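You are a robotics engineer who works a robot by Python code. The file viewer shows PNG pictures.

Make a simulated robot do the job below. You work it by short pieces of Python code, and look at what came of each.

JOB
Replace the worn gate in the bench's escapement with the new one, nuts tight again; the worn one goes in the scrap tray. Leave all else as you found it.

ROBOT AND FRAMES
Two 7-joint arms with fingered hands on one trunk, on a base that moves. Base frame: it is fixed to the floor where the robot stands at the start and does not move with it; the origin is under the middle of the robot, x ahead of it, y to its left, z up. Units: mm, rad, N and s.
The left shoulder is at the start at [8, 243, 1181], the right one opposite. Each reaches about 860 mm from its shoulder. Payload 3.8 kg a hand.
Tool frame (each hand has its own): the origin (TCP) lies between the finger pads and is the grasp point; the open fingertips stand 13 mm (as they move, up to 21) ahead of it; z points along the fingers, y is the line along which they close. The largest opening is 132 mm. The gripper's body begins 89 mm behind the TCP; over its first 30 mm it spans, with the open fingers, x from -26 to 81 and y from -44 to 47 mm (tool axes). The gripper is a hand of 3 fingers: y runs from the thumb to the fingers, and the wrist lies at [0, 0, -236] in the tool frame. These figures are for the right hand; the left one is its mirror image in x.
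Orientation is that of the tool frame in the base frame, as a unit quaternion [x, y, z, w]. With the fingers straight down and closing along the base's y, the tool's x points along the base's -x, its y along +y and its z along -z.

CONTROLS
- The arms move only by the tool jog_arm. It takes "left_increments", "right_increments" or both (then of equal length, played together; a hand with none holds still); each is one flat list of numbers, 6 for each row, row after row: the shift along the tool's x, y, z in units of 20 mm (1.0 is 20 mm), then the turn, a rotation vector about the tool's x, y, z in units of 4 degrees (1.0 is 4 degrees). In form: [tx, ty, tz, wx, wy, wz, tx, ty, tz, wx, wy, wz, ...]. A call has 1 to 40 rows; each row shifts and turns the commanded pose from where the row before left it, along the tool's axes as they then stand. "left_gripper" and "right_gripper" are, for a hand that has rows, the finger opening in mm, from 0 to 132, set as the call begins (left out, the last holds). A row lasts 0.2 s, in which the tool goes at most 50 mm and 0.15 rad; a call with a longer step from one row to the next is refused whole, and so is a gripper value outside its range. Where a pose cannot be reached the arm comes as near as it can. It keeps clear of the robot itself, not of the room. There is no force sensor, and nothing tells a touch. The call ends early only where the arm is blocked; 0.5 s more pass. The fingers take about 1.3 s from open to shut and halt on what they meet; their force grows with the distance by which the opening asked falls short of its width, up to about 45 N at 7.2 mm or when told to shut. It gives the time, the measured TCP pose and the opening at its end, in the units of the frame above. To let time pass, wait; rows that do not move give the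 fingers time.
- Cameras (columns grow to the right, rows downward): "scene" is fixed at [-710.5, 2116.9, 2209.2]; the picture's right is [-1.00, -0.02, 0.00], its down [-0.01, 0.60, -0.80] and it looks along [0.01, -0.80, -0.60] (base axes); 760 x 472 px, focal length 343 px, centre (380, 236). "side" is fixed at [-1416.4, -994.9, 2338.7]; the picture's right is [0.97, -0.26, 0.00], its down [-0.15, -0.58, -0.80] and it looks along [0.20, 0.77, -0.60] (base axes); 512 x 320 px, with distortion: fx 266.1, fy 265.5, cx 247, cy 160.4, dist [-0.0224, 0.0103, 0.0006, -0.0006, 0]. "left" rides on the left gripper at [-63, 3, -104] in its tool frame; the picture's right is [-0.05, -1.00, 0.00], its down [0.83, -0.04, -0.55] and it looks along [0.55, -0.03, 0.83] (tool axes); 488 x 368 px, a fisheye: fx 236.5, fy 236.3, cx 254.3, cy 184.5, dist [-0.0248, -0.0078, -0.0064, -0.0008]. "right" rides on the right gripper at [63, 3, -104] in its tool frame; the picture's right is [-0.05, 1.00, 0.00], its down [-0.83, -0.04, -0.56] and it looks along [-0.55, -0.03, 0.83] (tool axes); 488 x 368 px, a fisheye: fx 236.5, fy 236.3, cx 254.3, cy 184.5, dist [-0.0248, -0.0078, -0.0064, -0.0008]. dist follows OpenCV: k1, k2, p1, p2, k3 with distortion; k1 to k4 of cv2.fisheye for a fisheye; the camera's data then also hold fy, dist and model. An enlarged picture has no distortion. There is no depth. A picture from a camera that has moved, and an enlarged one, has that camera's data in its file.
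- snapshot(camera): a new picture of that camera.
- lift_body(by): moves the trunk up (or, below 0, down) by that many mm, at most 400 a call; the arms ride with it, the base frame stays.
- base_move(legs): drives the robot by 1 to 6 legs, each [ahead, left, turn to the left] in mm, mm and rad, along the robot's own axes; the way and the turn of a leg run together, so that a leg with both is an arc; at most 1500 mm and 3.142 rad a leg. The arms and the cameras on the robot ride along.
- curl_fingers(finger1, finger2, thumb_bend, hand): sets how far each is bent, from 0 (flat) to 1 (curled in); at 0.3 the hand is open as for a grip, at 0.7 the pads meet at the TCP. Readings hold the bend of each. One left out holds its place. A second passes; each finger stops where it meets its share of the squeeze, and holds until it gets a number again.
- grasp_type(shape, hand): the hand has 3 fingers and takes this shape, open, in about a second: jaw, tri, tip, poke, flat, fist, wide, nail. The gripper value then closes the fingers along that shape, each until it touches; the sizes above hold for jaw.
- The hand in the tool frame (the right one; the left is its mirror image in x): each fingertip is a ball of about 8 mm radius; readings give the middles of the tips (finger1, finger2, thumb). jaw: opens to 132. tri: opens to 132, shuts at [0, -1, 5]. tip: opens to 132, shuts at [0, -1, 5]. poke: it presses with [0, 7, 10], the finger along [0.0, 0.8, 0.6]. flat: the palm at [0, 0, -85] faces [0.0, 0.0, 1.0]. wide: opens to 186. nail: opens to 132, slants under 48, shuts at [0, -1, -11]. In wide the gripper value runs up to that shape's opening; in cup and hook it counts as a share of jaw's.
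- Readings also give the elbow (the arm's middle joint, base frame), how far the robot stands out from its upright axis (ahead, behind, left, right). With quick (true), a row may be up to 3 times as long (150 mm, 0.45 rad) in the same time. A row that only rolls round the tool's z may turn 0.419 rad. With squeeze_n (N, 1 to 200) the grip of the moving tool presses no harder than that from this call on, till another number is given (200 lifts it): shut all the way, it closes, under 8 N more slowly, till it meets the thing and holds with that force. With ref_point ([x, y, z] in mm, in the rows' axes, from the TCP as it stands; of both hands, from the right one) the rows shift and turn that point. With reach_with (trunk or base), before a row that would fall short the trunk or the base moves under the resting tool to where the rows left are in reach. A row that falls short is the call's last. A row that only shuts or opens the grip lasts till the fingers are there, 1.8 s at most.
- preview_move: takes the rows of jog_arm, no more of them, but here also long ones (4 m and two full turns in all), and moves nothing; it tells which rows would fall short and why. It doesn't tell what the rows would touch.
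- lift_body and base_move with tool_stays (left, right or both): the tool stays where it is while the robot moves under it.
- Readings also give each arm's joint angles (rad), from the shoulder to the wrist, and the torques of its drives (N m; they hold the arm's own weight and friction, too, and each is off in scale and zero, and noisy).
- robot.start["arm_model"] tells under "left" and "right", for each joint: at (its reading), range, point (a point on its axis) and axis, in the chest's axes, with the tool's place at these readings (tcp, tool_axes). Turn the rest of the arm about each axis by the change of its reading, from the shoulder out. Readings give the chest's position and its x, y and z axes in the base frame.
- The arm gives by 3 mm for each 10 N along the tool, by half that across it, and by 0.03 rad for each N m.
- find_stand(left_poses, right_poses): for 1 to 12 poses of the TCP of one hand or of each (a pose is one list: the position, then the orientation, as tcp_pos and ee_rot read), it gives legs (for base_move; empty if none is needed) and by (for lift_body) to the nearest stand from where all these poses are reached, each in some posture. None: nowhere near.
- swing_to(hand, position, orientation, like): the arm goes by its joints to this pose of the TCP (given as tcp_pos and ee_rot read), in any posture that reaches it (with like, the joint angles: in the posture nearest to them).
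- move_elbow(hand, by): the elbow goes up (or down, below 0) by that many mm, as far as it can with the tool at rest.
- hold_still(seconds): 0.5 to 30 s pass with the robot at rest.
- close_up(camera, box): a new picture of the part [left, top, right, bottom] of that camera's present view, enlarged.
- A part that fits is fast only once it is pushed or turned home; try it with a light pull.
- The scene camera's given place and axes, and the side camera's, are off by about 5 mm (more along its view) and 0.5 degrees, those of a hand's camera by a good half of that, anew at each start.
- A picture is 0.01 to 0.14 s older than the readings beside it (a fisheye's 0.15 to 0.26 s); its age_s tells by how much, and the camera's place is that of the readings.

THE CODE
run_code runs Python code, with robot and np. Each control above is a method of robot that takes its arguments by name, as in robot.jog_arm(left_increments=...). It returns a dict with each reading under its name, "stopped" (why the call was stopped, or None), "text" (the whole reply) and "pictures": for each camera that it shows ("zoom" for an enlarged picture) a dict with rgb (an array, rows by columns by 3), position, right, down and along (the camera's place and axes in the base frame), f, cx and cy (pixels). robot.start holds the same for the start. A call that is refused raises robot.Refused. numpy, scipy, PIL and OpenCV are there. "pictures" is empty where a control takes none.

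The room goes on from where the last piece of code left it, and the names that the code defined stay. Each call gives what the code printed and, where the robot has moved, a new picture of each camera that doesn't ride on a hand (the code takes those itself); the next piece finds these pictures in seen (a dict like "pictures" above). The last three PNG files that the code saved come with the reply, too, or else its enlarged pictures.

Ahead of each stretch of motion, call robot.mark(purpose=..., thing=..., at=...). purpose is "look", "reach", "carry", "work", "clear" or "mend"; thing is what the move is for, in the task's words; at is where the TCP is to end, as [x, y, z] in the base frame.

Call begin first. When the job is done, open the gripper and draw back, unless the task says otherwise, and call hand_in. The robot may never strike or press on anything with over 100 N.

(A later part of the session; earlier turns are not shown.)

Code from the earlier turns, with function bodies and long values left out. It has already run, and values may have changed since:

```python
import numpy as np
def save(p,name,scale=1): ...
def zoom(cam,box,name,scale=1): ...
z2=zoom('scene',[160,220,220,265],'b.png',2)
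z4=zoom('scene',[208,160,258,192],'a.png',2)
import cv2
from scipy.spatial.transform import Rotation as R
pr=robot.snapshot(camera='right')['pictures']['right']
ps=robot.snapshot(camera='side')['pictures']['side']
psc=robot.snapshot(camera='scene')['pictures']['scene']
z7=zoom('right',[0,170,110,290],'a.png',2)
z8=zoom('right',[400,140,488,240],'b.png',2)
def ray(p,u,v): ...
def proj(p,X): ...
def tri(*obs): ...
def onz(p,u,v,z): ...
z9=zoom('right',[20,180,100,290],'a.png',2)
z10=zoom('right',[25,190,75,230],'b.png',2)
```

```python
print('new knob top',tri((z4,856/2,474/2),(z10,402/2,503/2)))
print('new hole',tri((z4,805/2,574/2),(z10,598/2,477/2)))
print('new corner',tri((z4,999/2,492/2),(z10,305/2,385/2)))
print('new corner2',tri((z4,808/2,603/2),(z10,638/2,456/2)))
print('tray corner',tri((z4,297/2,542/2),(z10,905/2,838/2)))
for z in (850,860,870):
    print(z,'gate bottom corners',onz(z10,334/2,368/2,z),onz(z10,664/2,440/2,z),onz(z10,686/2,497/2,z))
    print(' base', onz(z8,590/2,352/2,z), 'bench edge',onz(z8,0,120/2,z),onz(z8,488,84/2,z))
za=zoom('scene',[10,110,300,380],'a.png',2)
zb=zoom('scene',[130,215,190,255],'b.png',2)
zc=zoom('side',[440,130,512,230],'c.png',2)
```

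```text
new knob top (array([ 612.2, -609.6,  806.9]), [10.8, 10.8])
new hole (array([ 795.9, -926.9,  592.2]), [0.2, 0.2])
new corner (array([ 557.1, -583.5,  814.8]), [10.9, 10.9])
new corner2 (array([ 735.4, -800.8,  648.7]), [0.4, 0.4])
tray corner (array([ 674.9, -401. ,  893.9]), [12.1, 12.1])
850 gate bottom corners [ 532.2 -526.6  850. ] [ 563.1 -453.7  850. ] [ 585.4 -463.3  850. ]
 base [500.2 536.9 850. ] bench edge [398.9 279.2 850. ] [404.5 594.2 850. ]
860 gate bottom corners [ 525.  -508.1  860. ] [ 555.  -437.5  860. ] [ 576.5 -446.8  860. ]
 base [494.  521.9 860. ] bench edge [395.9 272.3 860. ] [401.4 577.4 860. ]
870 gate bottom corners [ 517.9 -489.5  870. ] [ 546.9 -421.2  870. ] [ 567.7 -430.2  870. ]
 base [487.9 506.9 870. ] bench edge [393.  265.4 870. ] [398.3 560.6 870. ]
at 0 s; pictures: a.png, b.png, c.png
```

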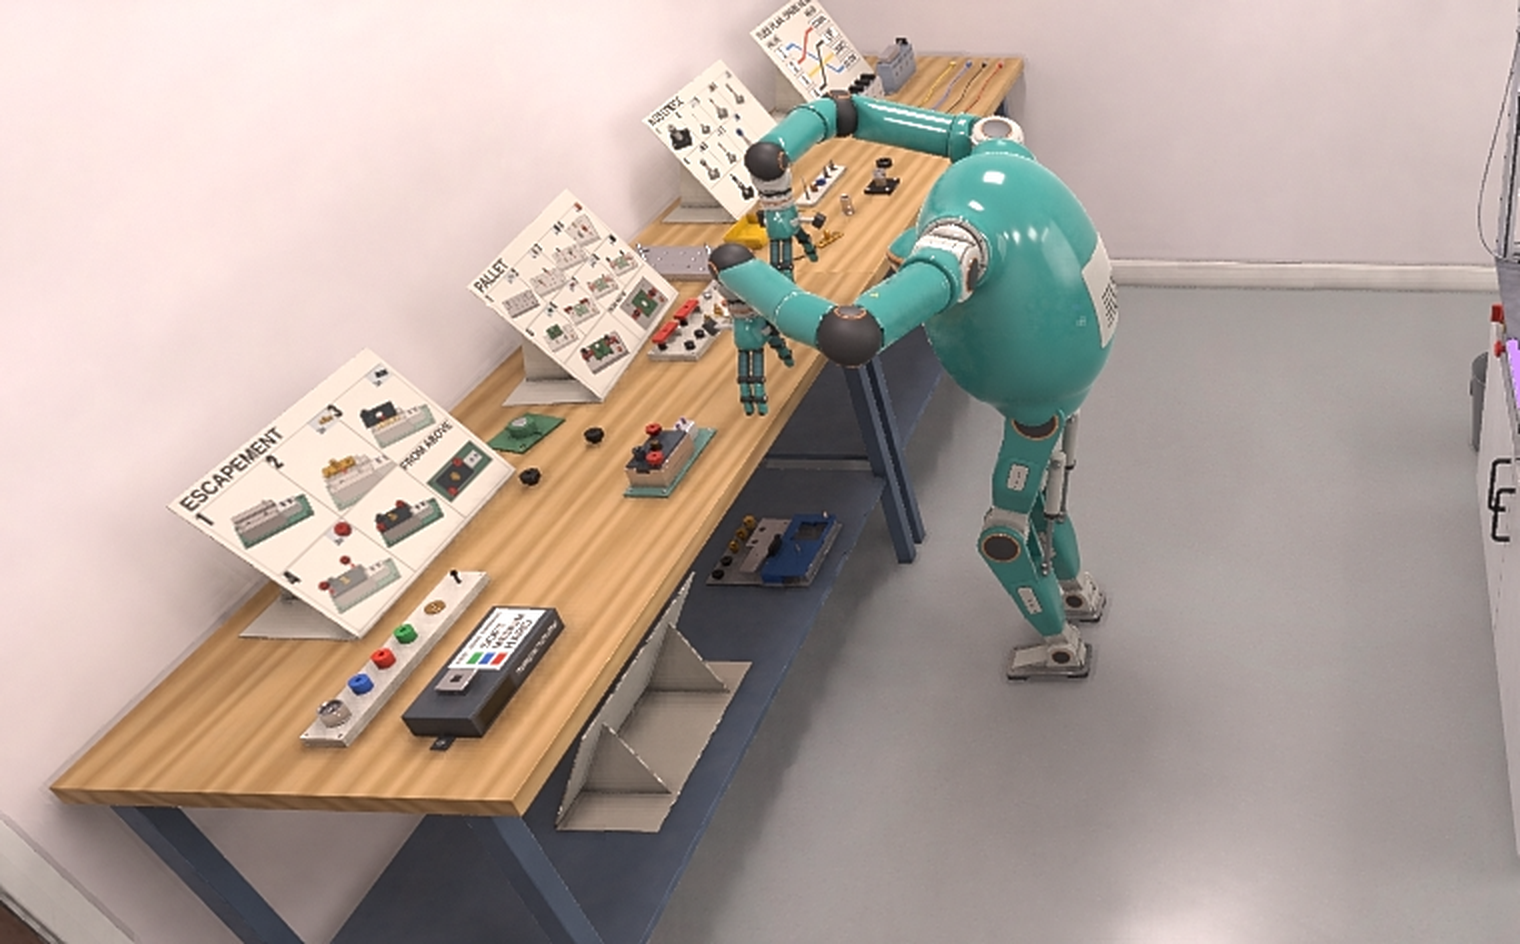

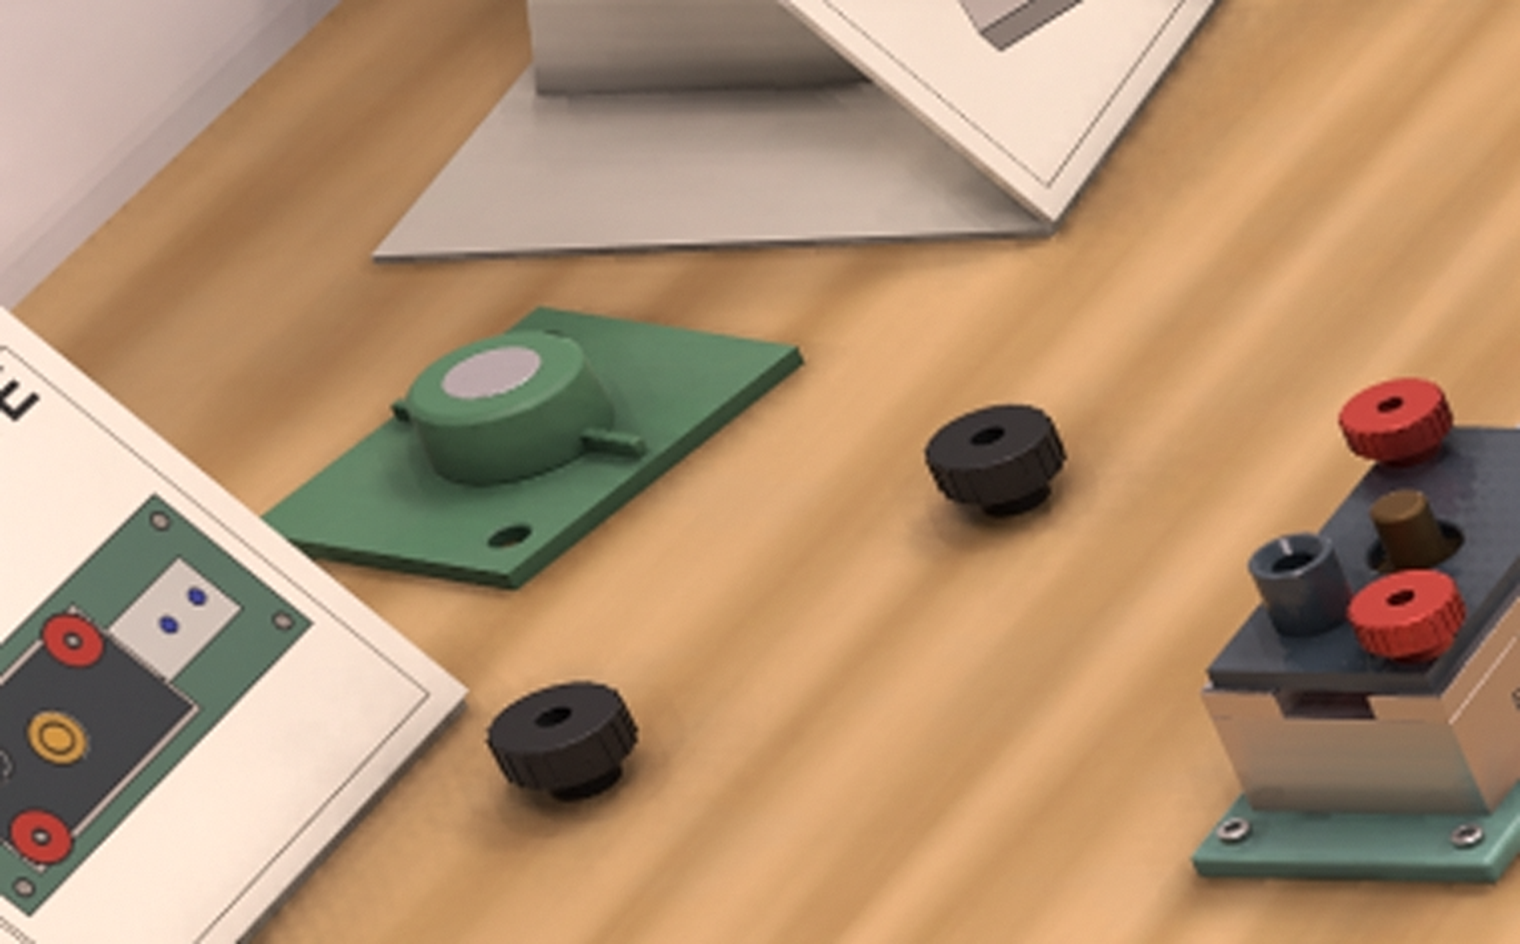

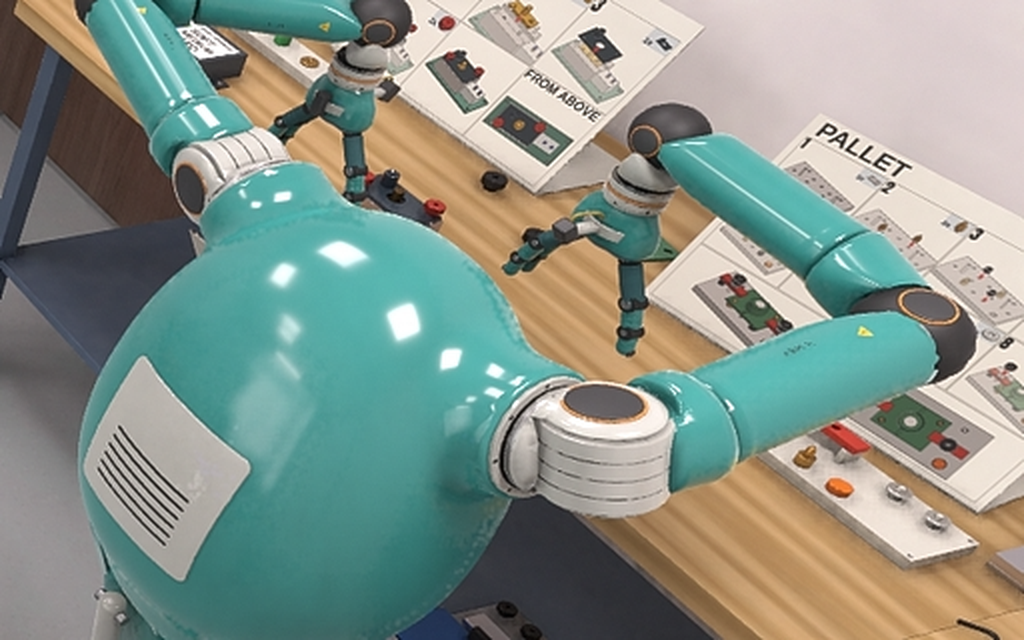

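```python
def oz(p,u,v,z,s=2): return onz(p,u/s,v/s,z)
for nm,uv,z in [('near nut',(699,427),926.5),('far nut',(690,255),926.5),('boss',(603,387),930.5),('knob',(697,347),923.4),
  ('cover c1',(528,490),909),('cover c2',(725,493),909),('cover c3',(891,277),909),
  ('base1',(515,659),863),('base2',(779,664),863),('base3',(1074,266),863),
  ('nut L',(653,440),926),('nut R',(752,425),926),('boss L',(565,394),930.5),('boss R',(641,378),930.5),('knob L',(673,350),923),('knob R',(723,343),923),
  ('black nut 1',(331,283),875)]:
    print(nm,oz(z2,*uv,z), )
print('from right cam')
for nm,uv,z in [('near nut',(680,506),926.5),('boss',(577,595),930.5),('knob',(489,558),923.4),('nutL',(629,520),926.5),('nutR',(729,490),926.5),('nutT',(695,476),926.5),('nutB',(655,536),926.5),('bossL',(541,605),930.5),('bossR',(613,586),930.5),('knobL',(463,563),923.4),('knobR',(515,552),923.4)]:
    print(nm,oz(z8,*uv,z))
# arm model
AM=robot.start['arm_model']
def fk(side,q,chest_pos=None,chest_axes=None):
    m=AM[side]; T=np.eye(4); pts=[]
    for i in range(7):
        a=np.array(m['axis'][i],float); a/=np.linalg.norm(a); p=np.array(m['point'][i],float)
        pts.append((T@np.r_[p,1])[:3])
        Ri=R.from_rotvec(a*(q[i]-m['at'][i])).as_matrix(); Ti=np.eye(4); Ti[:3,:3]=Ri; Ti[:3,3]=p-Ri@p
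        T=T@Ti
    P=(T@np.r_[m['tcp'],1])[:3]; A=T[:3,:3]@np.array(m['tool_axes']).T
    if chest_pos is not None:
        C=np.array(chest_axes).T; P=C@P+chest_pos; A=C@A; pts=[C@x+chest_pos for x in pts]
    return P,A,pts
st=robot.start
print(fk('left',st['left_joint angles'],np.array(st['chest position']),st['chest axes'])[:2])
```

```text
near nut [493.8 488.3 926.5]
far nut [535.7 405.  926.5]
boss [526.9 475.  930.5]
knob [515.3 446.2 923.4]
cover c1 [546.1 496.6 909. ]
cover c2 [488.1 497.  909. ]
cover c3 [486.6 391.7 909. ]
base1 [555.7 518.3 863. ]
base2 [477.5 519.2 863. ]
base3 [474.1 323.9 863. ]
nut L [504.8 494.  926. ]
nut R [479.3 486.5 926. ]
boss L [536.4 478.5 930.5]
boss R [517.9 470.6 930.5]
knob L [522.1 447.2 923. ]
knob R [508.9 443.6 923. ]
black nut 1 [690.2 352.7 875. ]
from right cam
near nut [513.8 491.1 926.5]
boss [548.5 477.5 930.5]
knob [536.3 447.8 923.4]
nutL [518.9 478.6 926.5]
nutR [507.9 502.1 926.5]
nutT [501.5 486.8 926.5]
nutB [526.4 492.3 926.5]
bossL [552.7 468.2 930.5]
bossR [544.9 486.9 930.5]
knobL [538.1 440.2 923.4]
knobR [534.  455.  923.4]
(array([ 303.068,  387.71 , 1028.114]), array([[-1.   ,  0.001,  0.001],
       [ 0.001,  1.   , -0.001],
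       [-0.001, -0.001, -1.   ]]))
at 0 s; pictures: none, as the robot has not moved
```

```python
R0=R.from_quat([0,1,0,0])
def Ry(deg): return R.from_euler('z',deg,degrees=True)*R0
CMD={'p':np.array(st['left_tcp_pos'],float),'R':R.from_quat(st['left_ee_rot']),'yaw':0.0}
LAST={'r':st}
def brief(r):
    LAST['r']=r
    Rm=R.from_quat(r['left_ee_rot']); e=(Rm*R0.inv()).as_euler('zyx',degrees=True)
    print('t',r['time_s'],'stop',r['stopped'],'tcp',r['left_tcp_pos'],'cmd',CMD['p'].round(1),'yaw/tilt',e.round(2),'cmdyaw',round(CMD['yaw'],1),'w',r['left_width'])
    print('   tips',r['left_fingertips'],'q',r['left_joint angles'],'tq',r['left_joint torques'])
def rows_to(poses):
    p,Rc=CMD['p'].copy(),CMD['R']; rows=[]
    for P,y in poses:
        Rn=Ry(y); d=Rc.inv().apply(np.array(P)-p); w=(Rc.inv()*Rn).as_rotvec()
        rows+=list(d/20)+list(np.degrees(w)/4); p,Rc=np.array(P,float),Rn
    return [float(round(x,5)) for x in rows]
def ease(n):
    t=np.arange(1,n+1)/n
    if n<=2: return t
    return 0.5*t+0.5*(1-np.cos(np.pi*t))/2
def line(P,yaw=None,step=35,astep=6.5,frm=None,n=None):
    p0,y0=(CMD['p'],CMD['yaw']) if frm is None else frm
    p0=np.array(p0,float); P=np.array(P,float); yaw=y0 if yaw is None else yaw
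    if n is None: n=int(max(1,np.ceil(np.linalg.norm(P-p0)/step),np.ceil(abs(yaw-y0)/astep)))
    return [(p0+(P-p0)*s,y0+(yaw-y0)*s) for s in ease(n)]
def play(poses,grip=None,quiet=False,**kw):
    a=dict(left_increments=rows_to(poses),**kw)
    if grip is not None: a['left_gripper']=float(grip)
    r=robot.jog_arm(**a)
    CMD['p']=np.array(poses[-1][0],float); CMD['yaw']=poses[-1][1]; CMD['R']=Ry(CMD['yaw'])
    LAST['r']=r
    if not quiet or r['stopped']: brief(r)
    return r
PIC={}
def shot(name,box=None,cam='left',fn=None,scale=2):
    r=robot.snapshot(camera=cam) if box is None else robot.close_up(camera=cam,box=[float(b) for b in box])
    p=r['pictures'][cam if box is None else 'zoom']
    p['tcp']=np.array(LAST['r']['left_tcp_pos']); p['rot']=np.array(LAST['r']['left_ee_rot']); p['tips']=np.array(LAST['r']['left_fingertips'])
    PIC[name]=p
    if fn: save(p,fn,scale)
    return p
def look(name,X,half=45,cam='left',fn=None,scale=2):
    p=robot.snapshot(camera=cam)['pictures'][cam]; u,v=proj(p,X)
    H,W=p['rgb'].shape[:2]
    u=min(max(u,half),W-half); v=min(max(v,half),H-half)
    return shot(name,[u-half,v-half,u+half,v+half],cam,fn,scale)
print(robot.preview_move(left_increments=rows_to([((503,488,985),0),((503,488,930),0),((503,488,930),-50),((503,488,930),45)]))['text'])
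robot.mark(purpose='reach',thing='near nut of the escapement',at=[503,488,931])
r=play(line((455,464,1015),0),grip=60)
print(r['text'])
shot('A0',fn='a.png'); look('A1',(520,445,915),75,fn='b.png')
```

```text
every row is in reach
left fingertips at the last pose, as now bent (base frame): [[459.0, 549.0, 924.0], [442.0, 532.0, 924.0], [556.0, 435.0, 925.0]]
t 1.5 stop None tcp [454.8, 465.3, 1014.2] cmd [ 455.  464. 1015.] yaw/tilt [-0.11  0.   -0.11] cmdyaw 0.0 w 66.1
   tips [[-11.7, 38.8, 6.2], [12.8, 39.1, 5.6], [0.9, -43.3, 5.2]] q [0.956, 1.367, -0.525, 1.497, -1.644, 1.829, -1.26] tq [9.96, 11.24, 6.54, 1.13, -0.09, -0.18, 0.05]
time_s: 1.5
left_tcp_pos: [454.8, 465.3, 1014.2]
left_ee_rot: [0.001, 1.0, -0.001, 0.0]
left_width: 66.1
left_shape: jaw
left_bend: [0.51, 0.51, 0.5]
left_fingertips: [[-11.7, 38.8, 6.2], [12.8, 39.1, 5.6], [0.9, -43.3, 5.2]]
left_joint angles: [0.956, 1.367, -0.525, 1.497, -1.644, 1.829, -1.26]
left_joint torques: [9.96, 11.24, 6.54, 1.13, -0.09, -0.18, 0.05]
left_elbow: [172.2, 525.7, 1178.3]
right_tcp_pos: [367.3, 57.2, 1064.4]
right_ee_rot: [0.001, 1.0, 0.0, 0.001]
right_width: 131.9
right_shape: jaw
right_bend: [0.3, 0.3, 0.3]
right_fingertips: [[12.4, 74.5, 5.0], [-11.8, 74.5, 4.7], [-0.9, -75.0, 4.0]]
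right_joint angles: [1.861, 0.497, -1.218, 1.665, 1.792, -1.634, 0.005]
right_joint torques: [15.28, 5.7, 6.34, -1.42, -0.04, 0.09, 0.09]
right_elbow: [339.4, -240.3, 1275.3]
left joints allow a turn about the tool's z of: [1.745, -4.189]
trunk travel left (down, up): [-482.0, 0.0]
robot x, y, heading: [2.3, 2.2, 0.001]
stands out: [542.0, 280.0, 592.0, 316.0]
chest position: [-19.1, 0.2, 1183.4]
chest axes: [[0.993, 0.0, -0.1183], [0.0, 1.0, 0.0001], [0.1183, -0.0001, 0.993]]
at 2 s; pictures: scene, side, a.png, b.png
```

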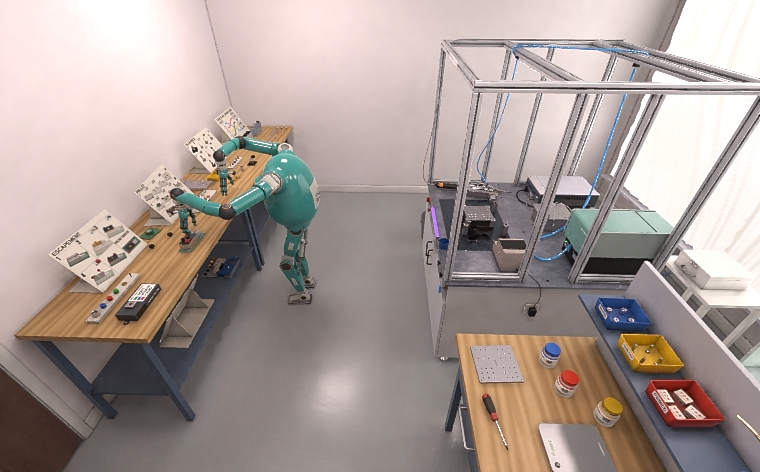

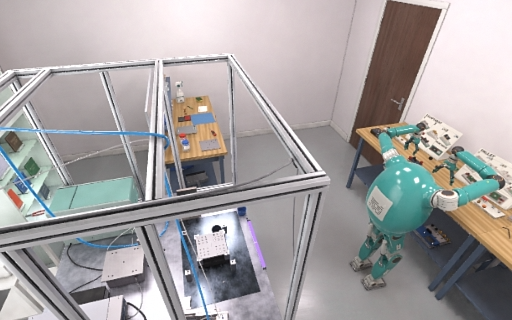

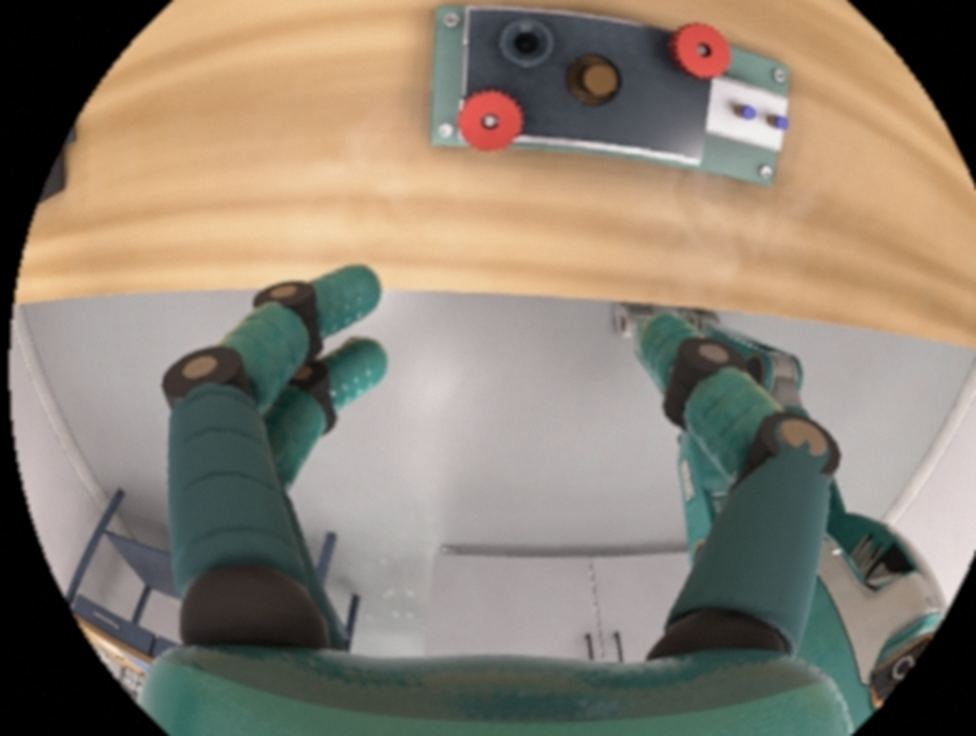

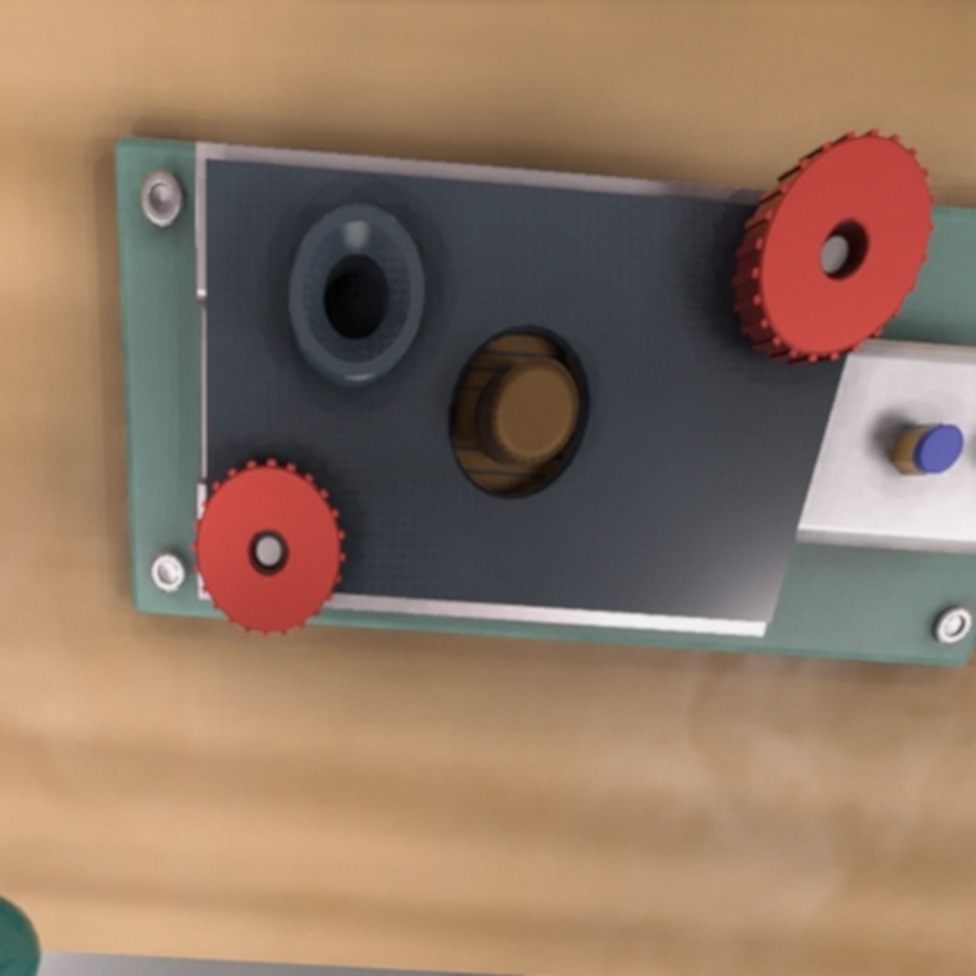

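```python
A1=PIC['A1']; print({k:v for k,v in A1.items() if k!='rgb'})
print('near nut',tri((A1,268/2,552/2),(z8,680/2,506/2)),tri((A1,268/2,552/2),(z2,699/2,427/2)))
print('boss',tri((A1,357/2,293/2),(z8,577/2,595/2)),tri((A1,357/2,293/2),(z2,603/2,387/2)))
print('knob',tri((A1,536/2,409/2),(z8,489/2,558/2)),tri((A1,536/2,409/2),(z2,697/2,347/2)))
print('screw',tri((A1,168/2,572/2),(z8,568/2,384/2)),tri((A1,168/2,572/2),(z2,758/2,635/2)))
print('far',tri((A1,845/2,249/2),(z2,690/2,255/2)))
zd=zoom('scene',[165,212,215,258],'a.png',2)
shot('Af',[70,110,210,250],fn='b.png'); shot('At',[290,130,430,270],fn='c.png')
```

```text
{'position': array([ 517.8,  467.3, 1118. ]), 'right': array([ 0.05 , -0.999,  0.001]), 'down': array([-0.83 , -0.041,  0.557]), 'along': array([-0.556, -0.029, -0.831]), 'f': 486.6, 'cx': 155.2, 'cy': 559.8, 'age_s': 0.189, 'tcp': array([ 454.8,  465.3, 1014.2]), 'rot': array([ 0.001,  1.   , -0.001,  0.   ]), 'tips': array([[-11.7,  38.8,   6.2],
       [ 12.8,  39.1,   5.6],
       [  0.9, -43.3,   5.2]])}
near nut (array([505.8, 473.6, 936.1]), [0.4, 0.4]) (array([504.6, 474. , 915.2]), [0.2, 0.2])
boss (array([538.8, 461.5, 939.6]), [0.3, 0.3]) (array([539.8, 460.2, 918.5]), [1.4, 1.4])
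knob (array([527.2, 432.8, 932.8]), [0.2, 0.2]) (array([528.2, 428.6, 909.9]), [0.0, 0.0])
screw (array([497.1, 497.2, 877. ]), [0.5, 0.5]) (array([495.5, 499.2, 856.9]), [0.4, 0.4])
far (array([551.5, 382.9, 910.1]), [0.3, 0.3])
at 2 s; pictures: a.png, b.png, c.png
```

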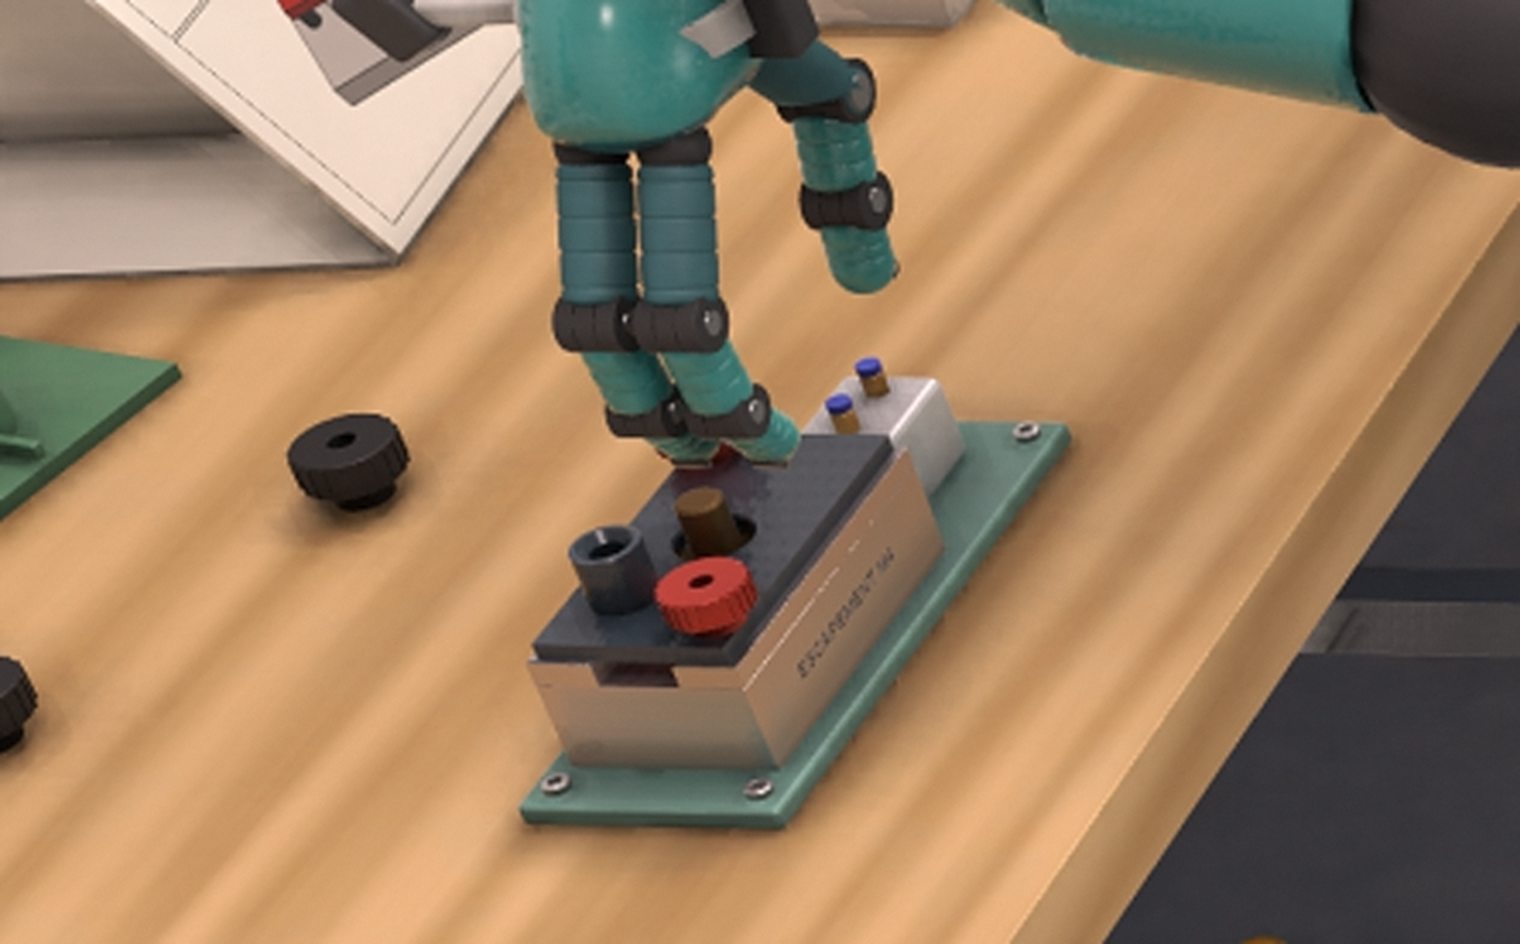

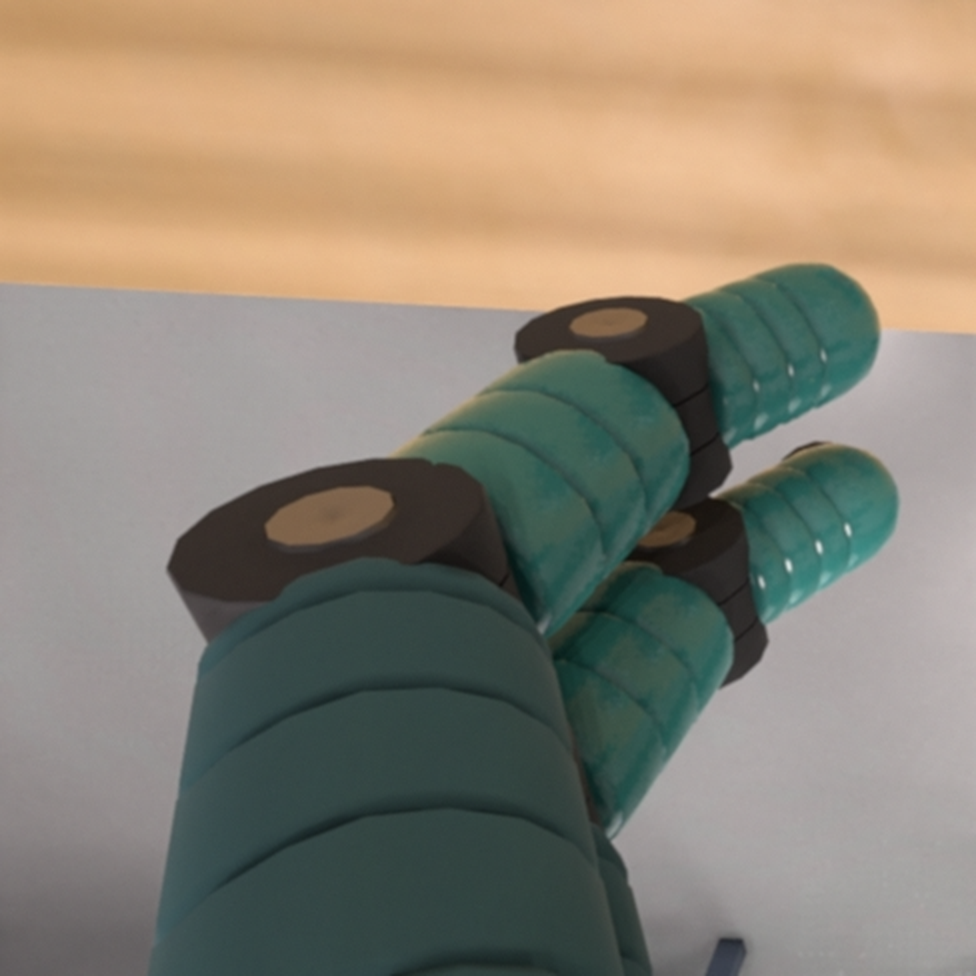

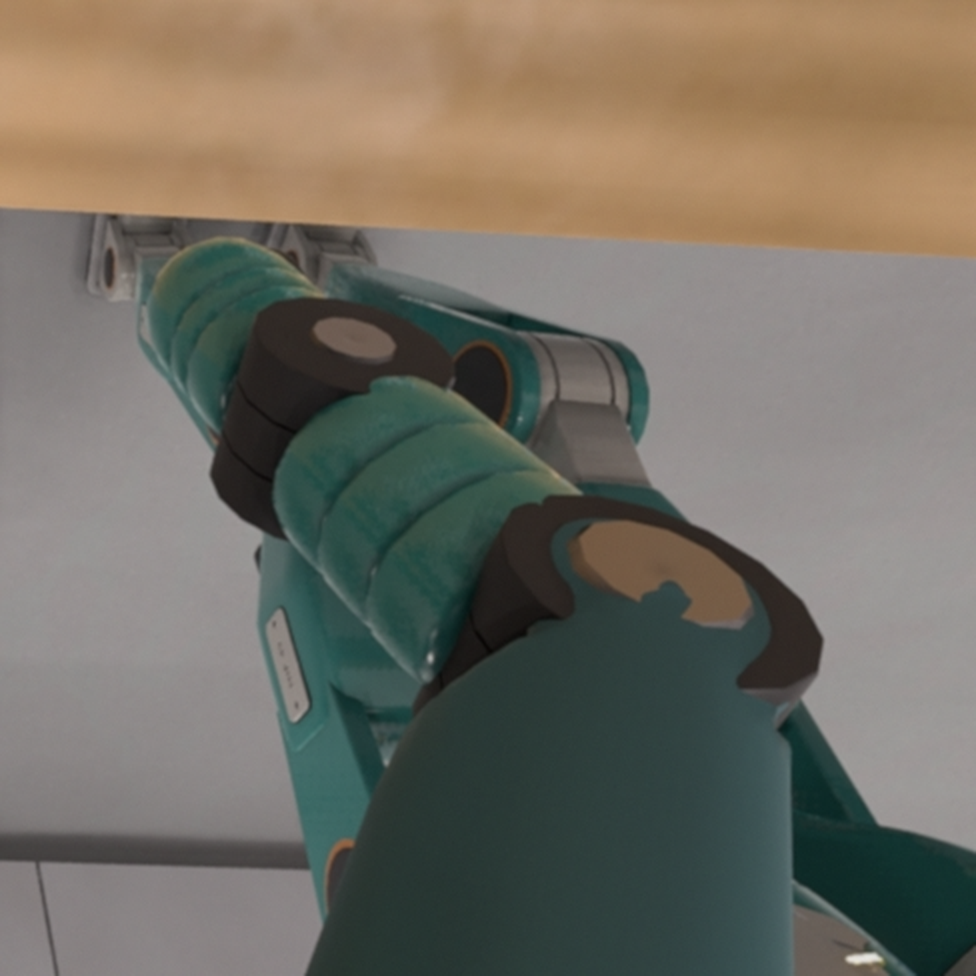

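```python
def tool_ray(p,u,v):
    o,d=ray(p,u,v); Rm=R.from_quat(p['rot'])
    return Rm.inv().apply(o-p['tcp']),Rm.inv().apply(d)
def on_tool(p,u,v,ax,val):
    o,d=tool_ray(p,u,v); return (o+d*(val-o[ax])/d[ax]).round(1)
print('DIP',on_tool(PIC['Af'],608/2,322/2,0,-22.5),'PIP',on_tool(PIC['Af'],329/2,515/2,0,-23.5),'tip',on_tool(PIC['Af'],815/2,328/2,0,-12))
print('thumb DIP',on_tool(PIC['At'],354/2,338/2,0,-11),'PIP',on_tool(PIC['At'],660/2,570/2,0,-12),'tip',on_tool(PIC['At'],220/2,310/2,0,0))
r=play(line((505,473,980),0),grip=38)
shot('B0',fn='a.png'); look('B1',(525,440,925),100,fn='b.png'); look('B2',(506,474,936),45,fn='c.png')
```

```text
DIP [-22.5  49.2 -16.8] PIP [-23.5  52.  -48.4] tip [-12.   39.6   6.7]
thumb DIP [-11.  -49.1 -15.6] PIP [-12.  -57.9 -46.7] tip [  0.  -46.3   8. ]
t 2.4 stop None tcp [503.6, 472.9, 979.8] cmd [505. 473. 980.] yaw/tilt [-0.11  0.   -0.11] cmdyaw 0.0 w 30.7
   tips [[-12.0, 18.8, 2.7], [11.6, 19.0, 3.5], [-0.1, -16.1, -0.2]] q [1.052, 1.218, -0.616, 1.244, -1.765, 1.782, -1.386] tq [11.52, 10.95, 5.79, 1.77, -0.1, -0.17, 0.06]
at 3 s; pictures: scene, side, a.png, b.png, c.png
```

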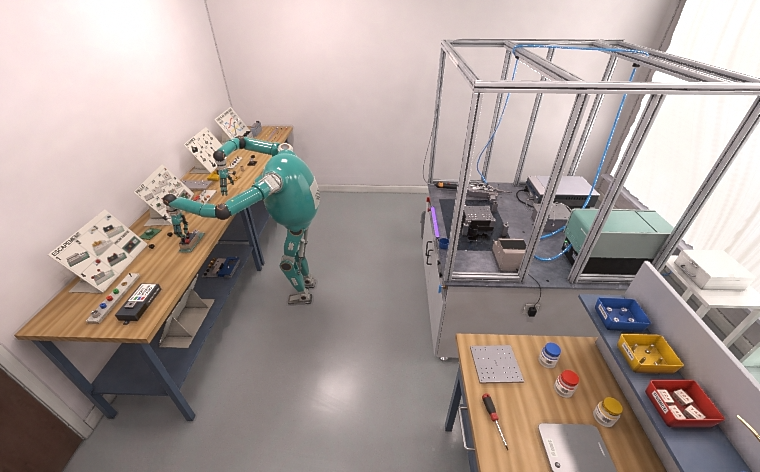

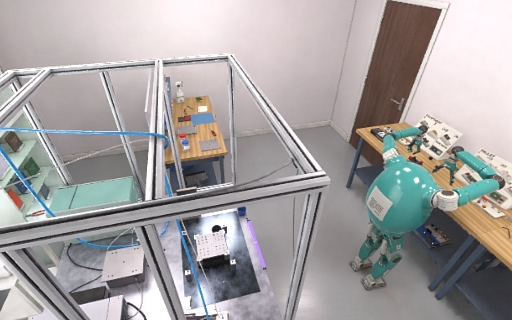

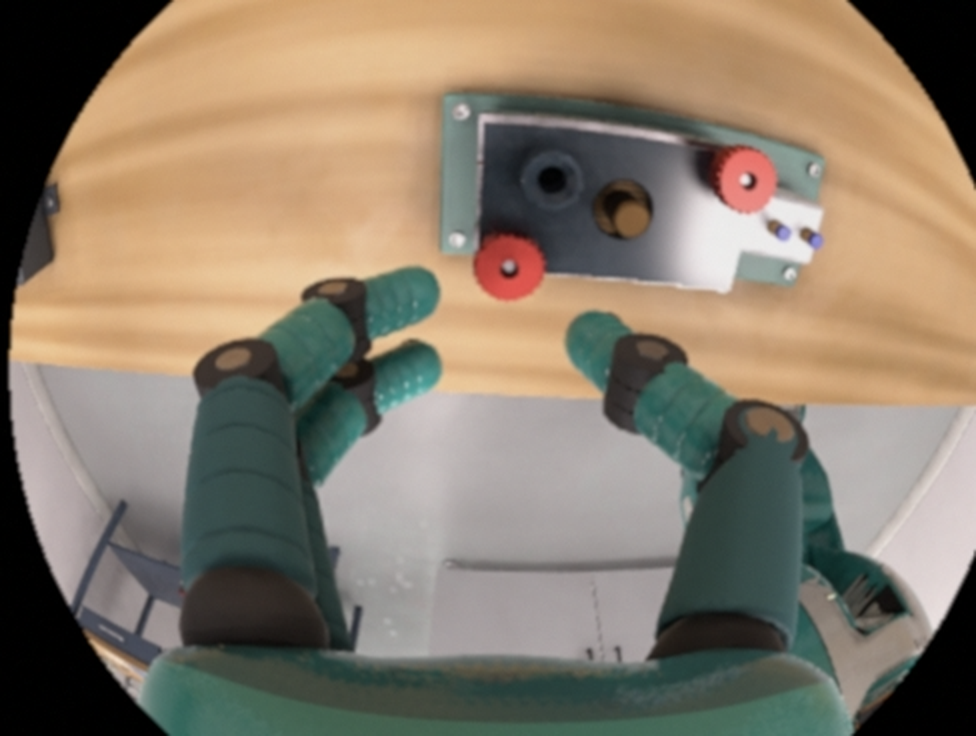

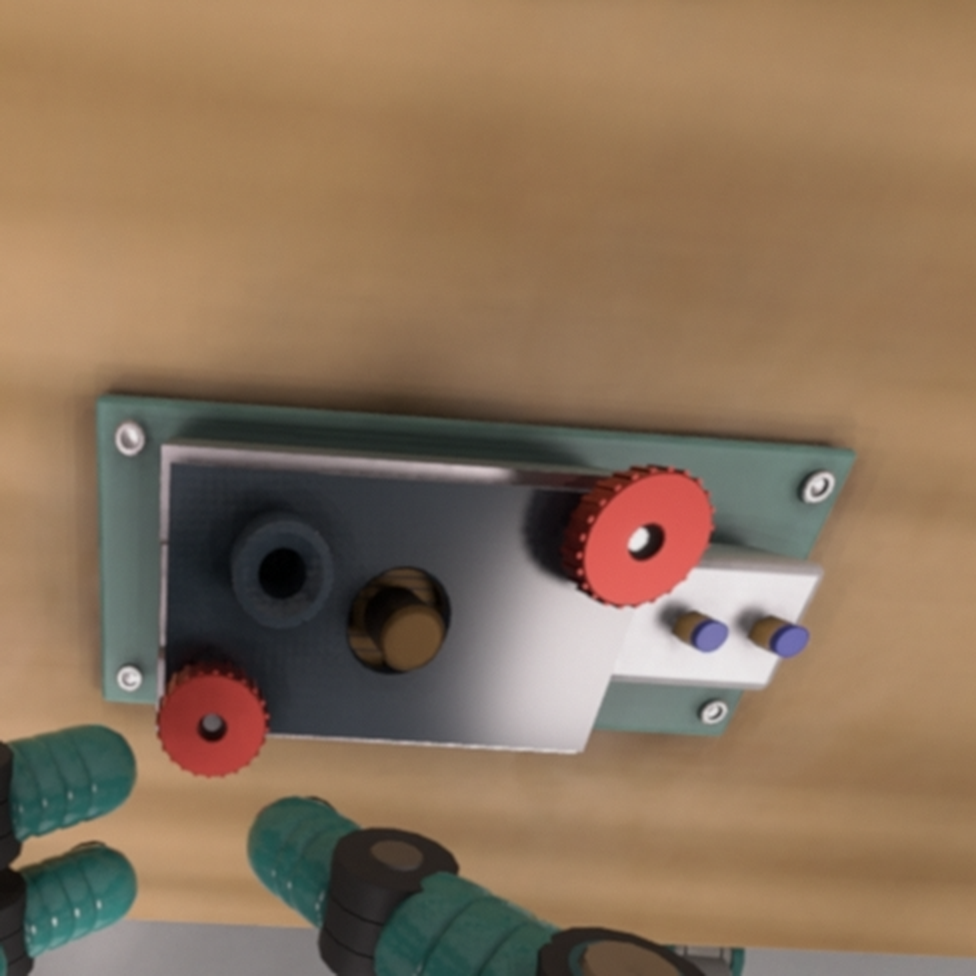

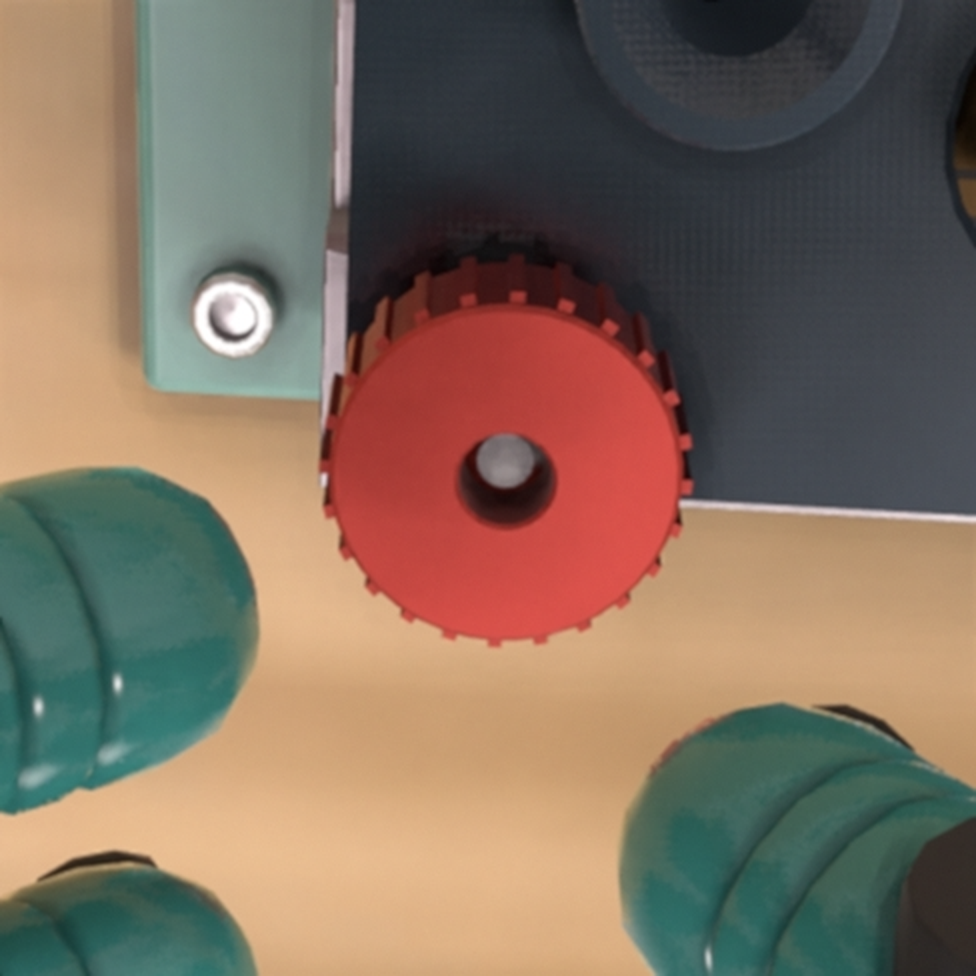

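```python
def settle(t=0.5,quiet=False):
    r=robot.hold_still(seconds=t); LAST['r']=r
    if not quiet: brief(r)
    return r
r=settle()
B1=look('B1',(525,440,925),100); B2=look('B2',(506,474,936),45,fn='c.png')
print({k:v for k,v in B2.items() if k!='rgb'})
print('near',tri((A1,268/2,552/2),(B2,507/2,481/2)),tri((A1,268/2,552/2),(B1,212/2,727/2)))
print('stud',tri((A1,268/2,550/2),(B2,505/2,460/2)))
print('far',tri((A1,845/2,249/2),(B1,647/2,541/2)))
print('boss',tri((A1,357/2,293/2),(B1,281/2,572/2)))
print('knob',tri((A1,536/2,409/2),(B1,413/2,637/2)))
print('screw',tri((A1,168/2,572/2),(B1,129/2,678/2)),tri((A1,161/2,198/2),(B1,129/2,438/2)),tri((A1,953/2,625/2),(B1,713/2,712/2)))
print('cover c',tri((A1,207/2,158/2),(B1,172/2,461/2)),'block c',tri((A1,196/2,143/2),(B1,162/2,445/2)))
print('fitting',tri((A1,938/2,448/2),(B1,709/2,635/2)))
```

```text
t 3.1 stop None tcp [503.5, 473.2, 979.6] cmd [505. 473. 980.] yaw/tilt [ 0.  0. -0.] cmdyaw 0.0 w 38.0
   tips [[-12.1, 27.0, 5.0], [12.0, 27.5, 5.6], [0.4, -27.9, 4.5]] q [1.049, 1.22, -0.616, 1.25, -1.766, 1.78, -1.384] tq [12.02, 9.84, 5.69, 1.4, 0.0, -0.11, 0.0]
{'position': array([ 566.9,  477.1, 1083.2]), 'right': array([ 0.05 , -0.999,  0.001]), 'down': array([-0.832, -0.041,  0.553]), 'along': array([-0.553, -0.029, -0.833]), 'f': 1194.6, 'cx': 245.2, 'cy': 492.0, 'age_s': 0.199, 'tcp': array([503.5, 473.2, 979.6]), 'rot': array([0., 1., 0., 0.]), 'tips': array([[-12.1,  27. ,   5. ],
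       [ 12. ,  27.5,   5.6],
       [  0.4, -27.9,   4.5]])}
near (array([505.8, 473.2, 929.7]), [0.5, 0.5]) (array([505.8, 473.2, 930.2]), [0.4, 0.4])
stud (array([505.9, 473.3, 926.1]), [0.5, 0.5])
far (array([548. , 391.1, 930.6]), [0.0, 0.0])
boss (array([539.3, 461.3, 933.1]), [0.1, 0.1])
knob (array([527.2, 432.1, 929. ]), [0.1, 0.1])
screw (array([497.4, 496.8, 874.3]), [0.5, 0.5]) (array([557.4, 496. , 876.2]), [0.5, 0.5]) (array([495.5, 320.8, 873.4]), [0.1, 0.1])
cover c (array([555.7, 484. , 916.2]), [0.6, 0.6]) block c (array([558.1, 486.2, 911.5]), [0.5, 0.5])
fitting (array([526.2, 356.7, 909.3]), [0.1, 0.1])
at 3 s; pictures: scene, side, c.png
```

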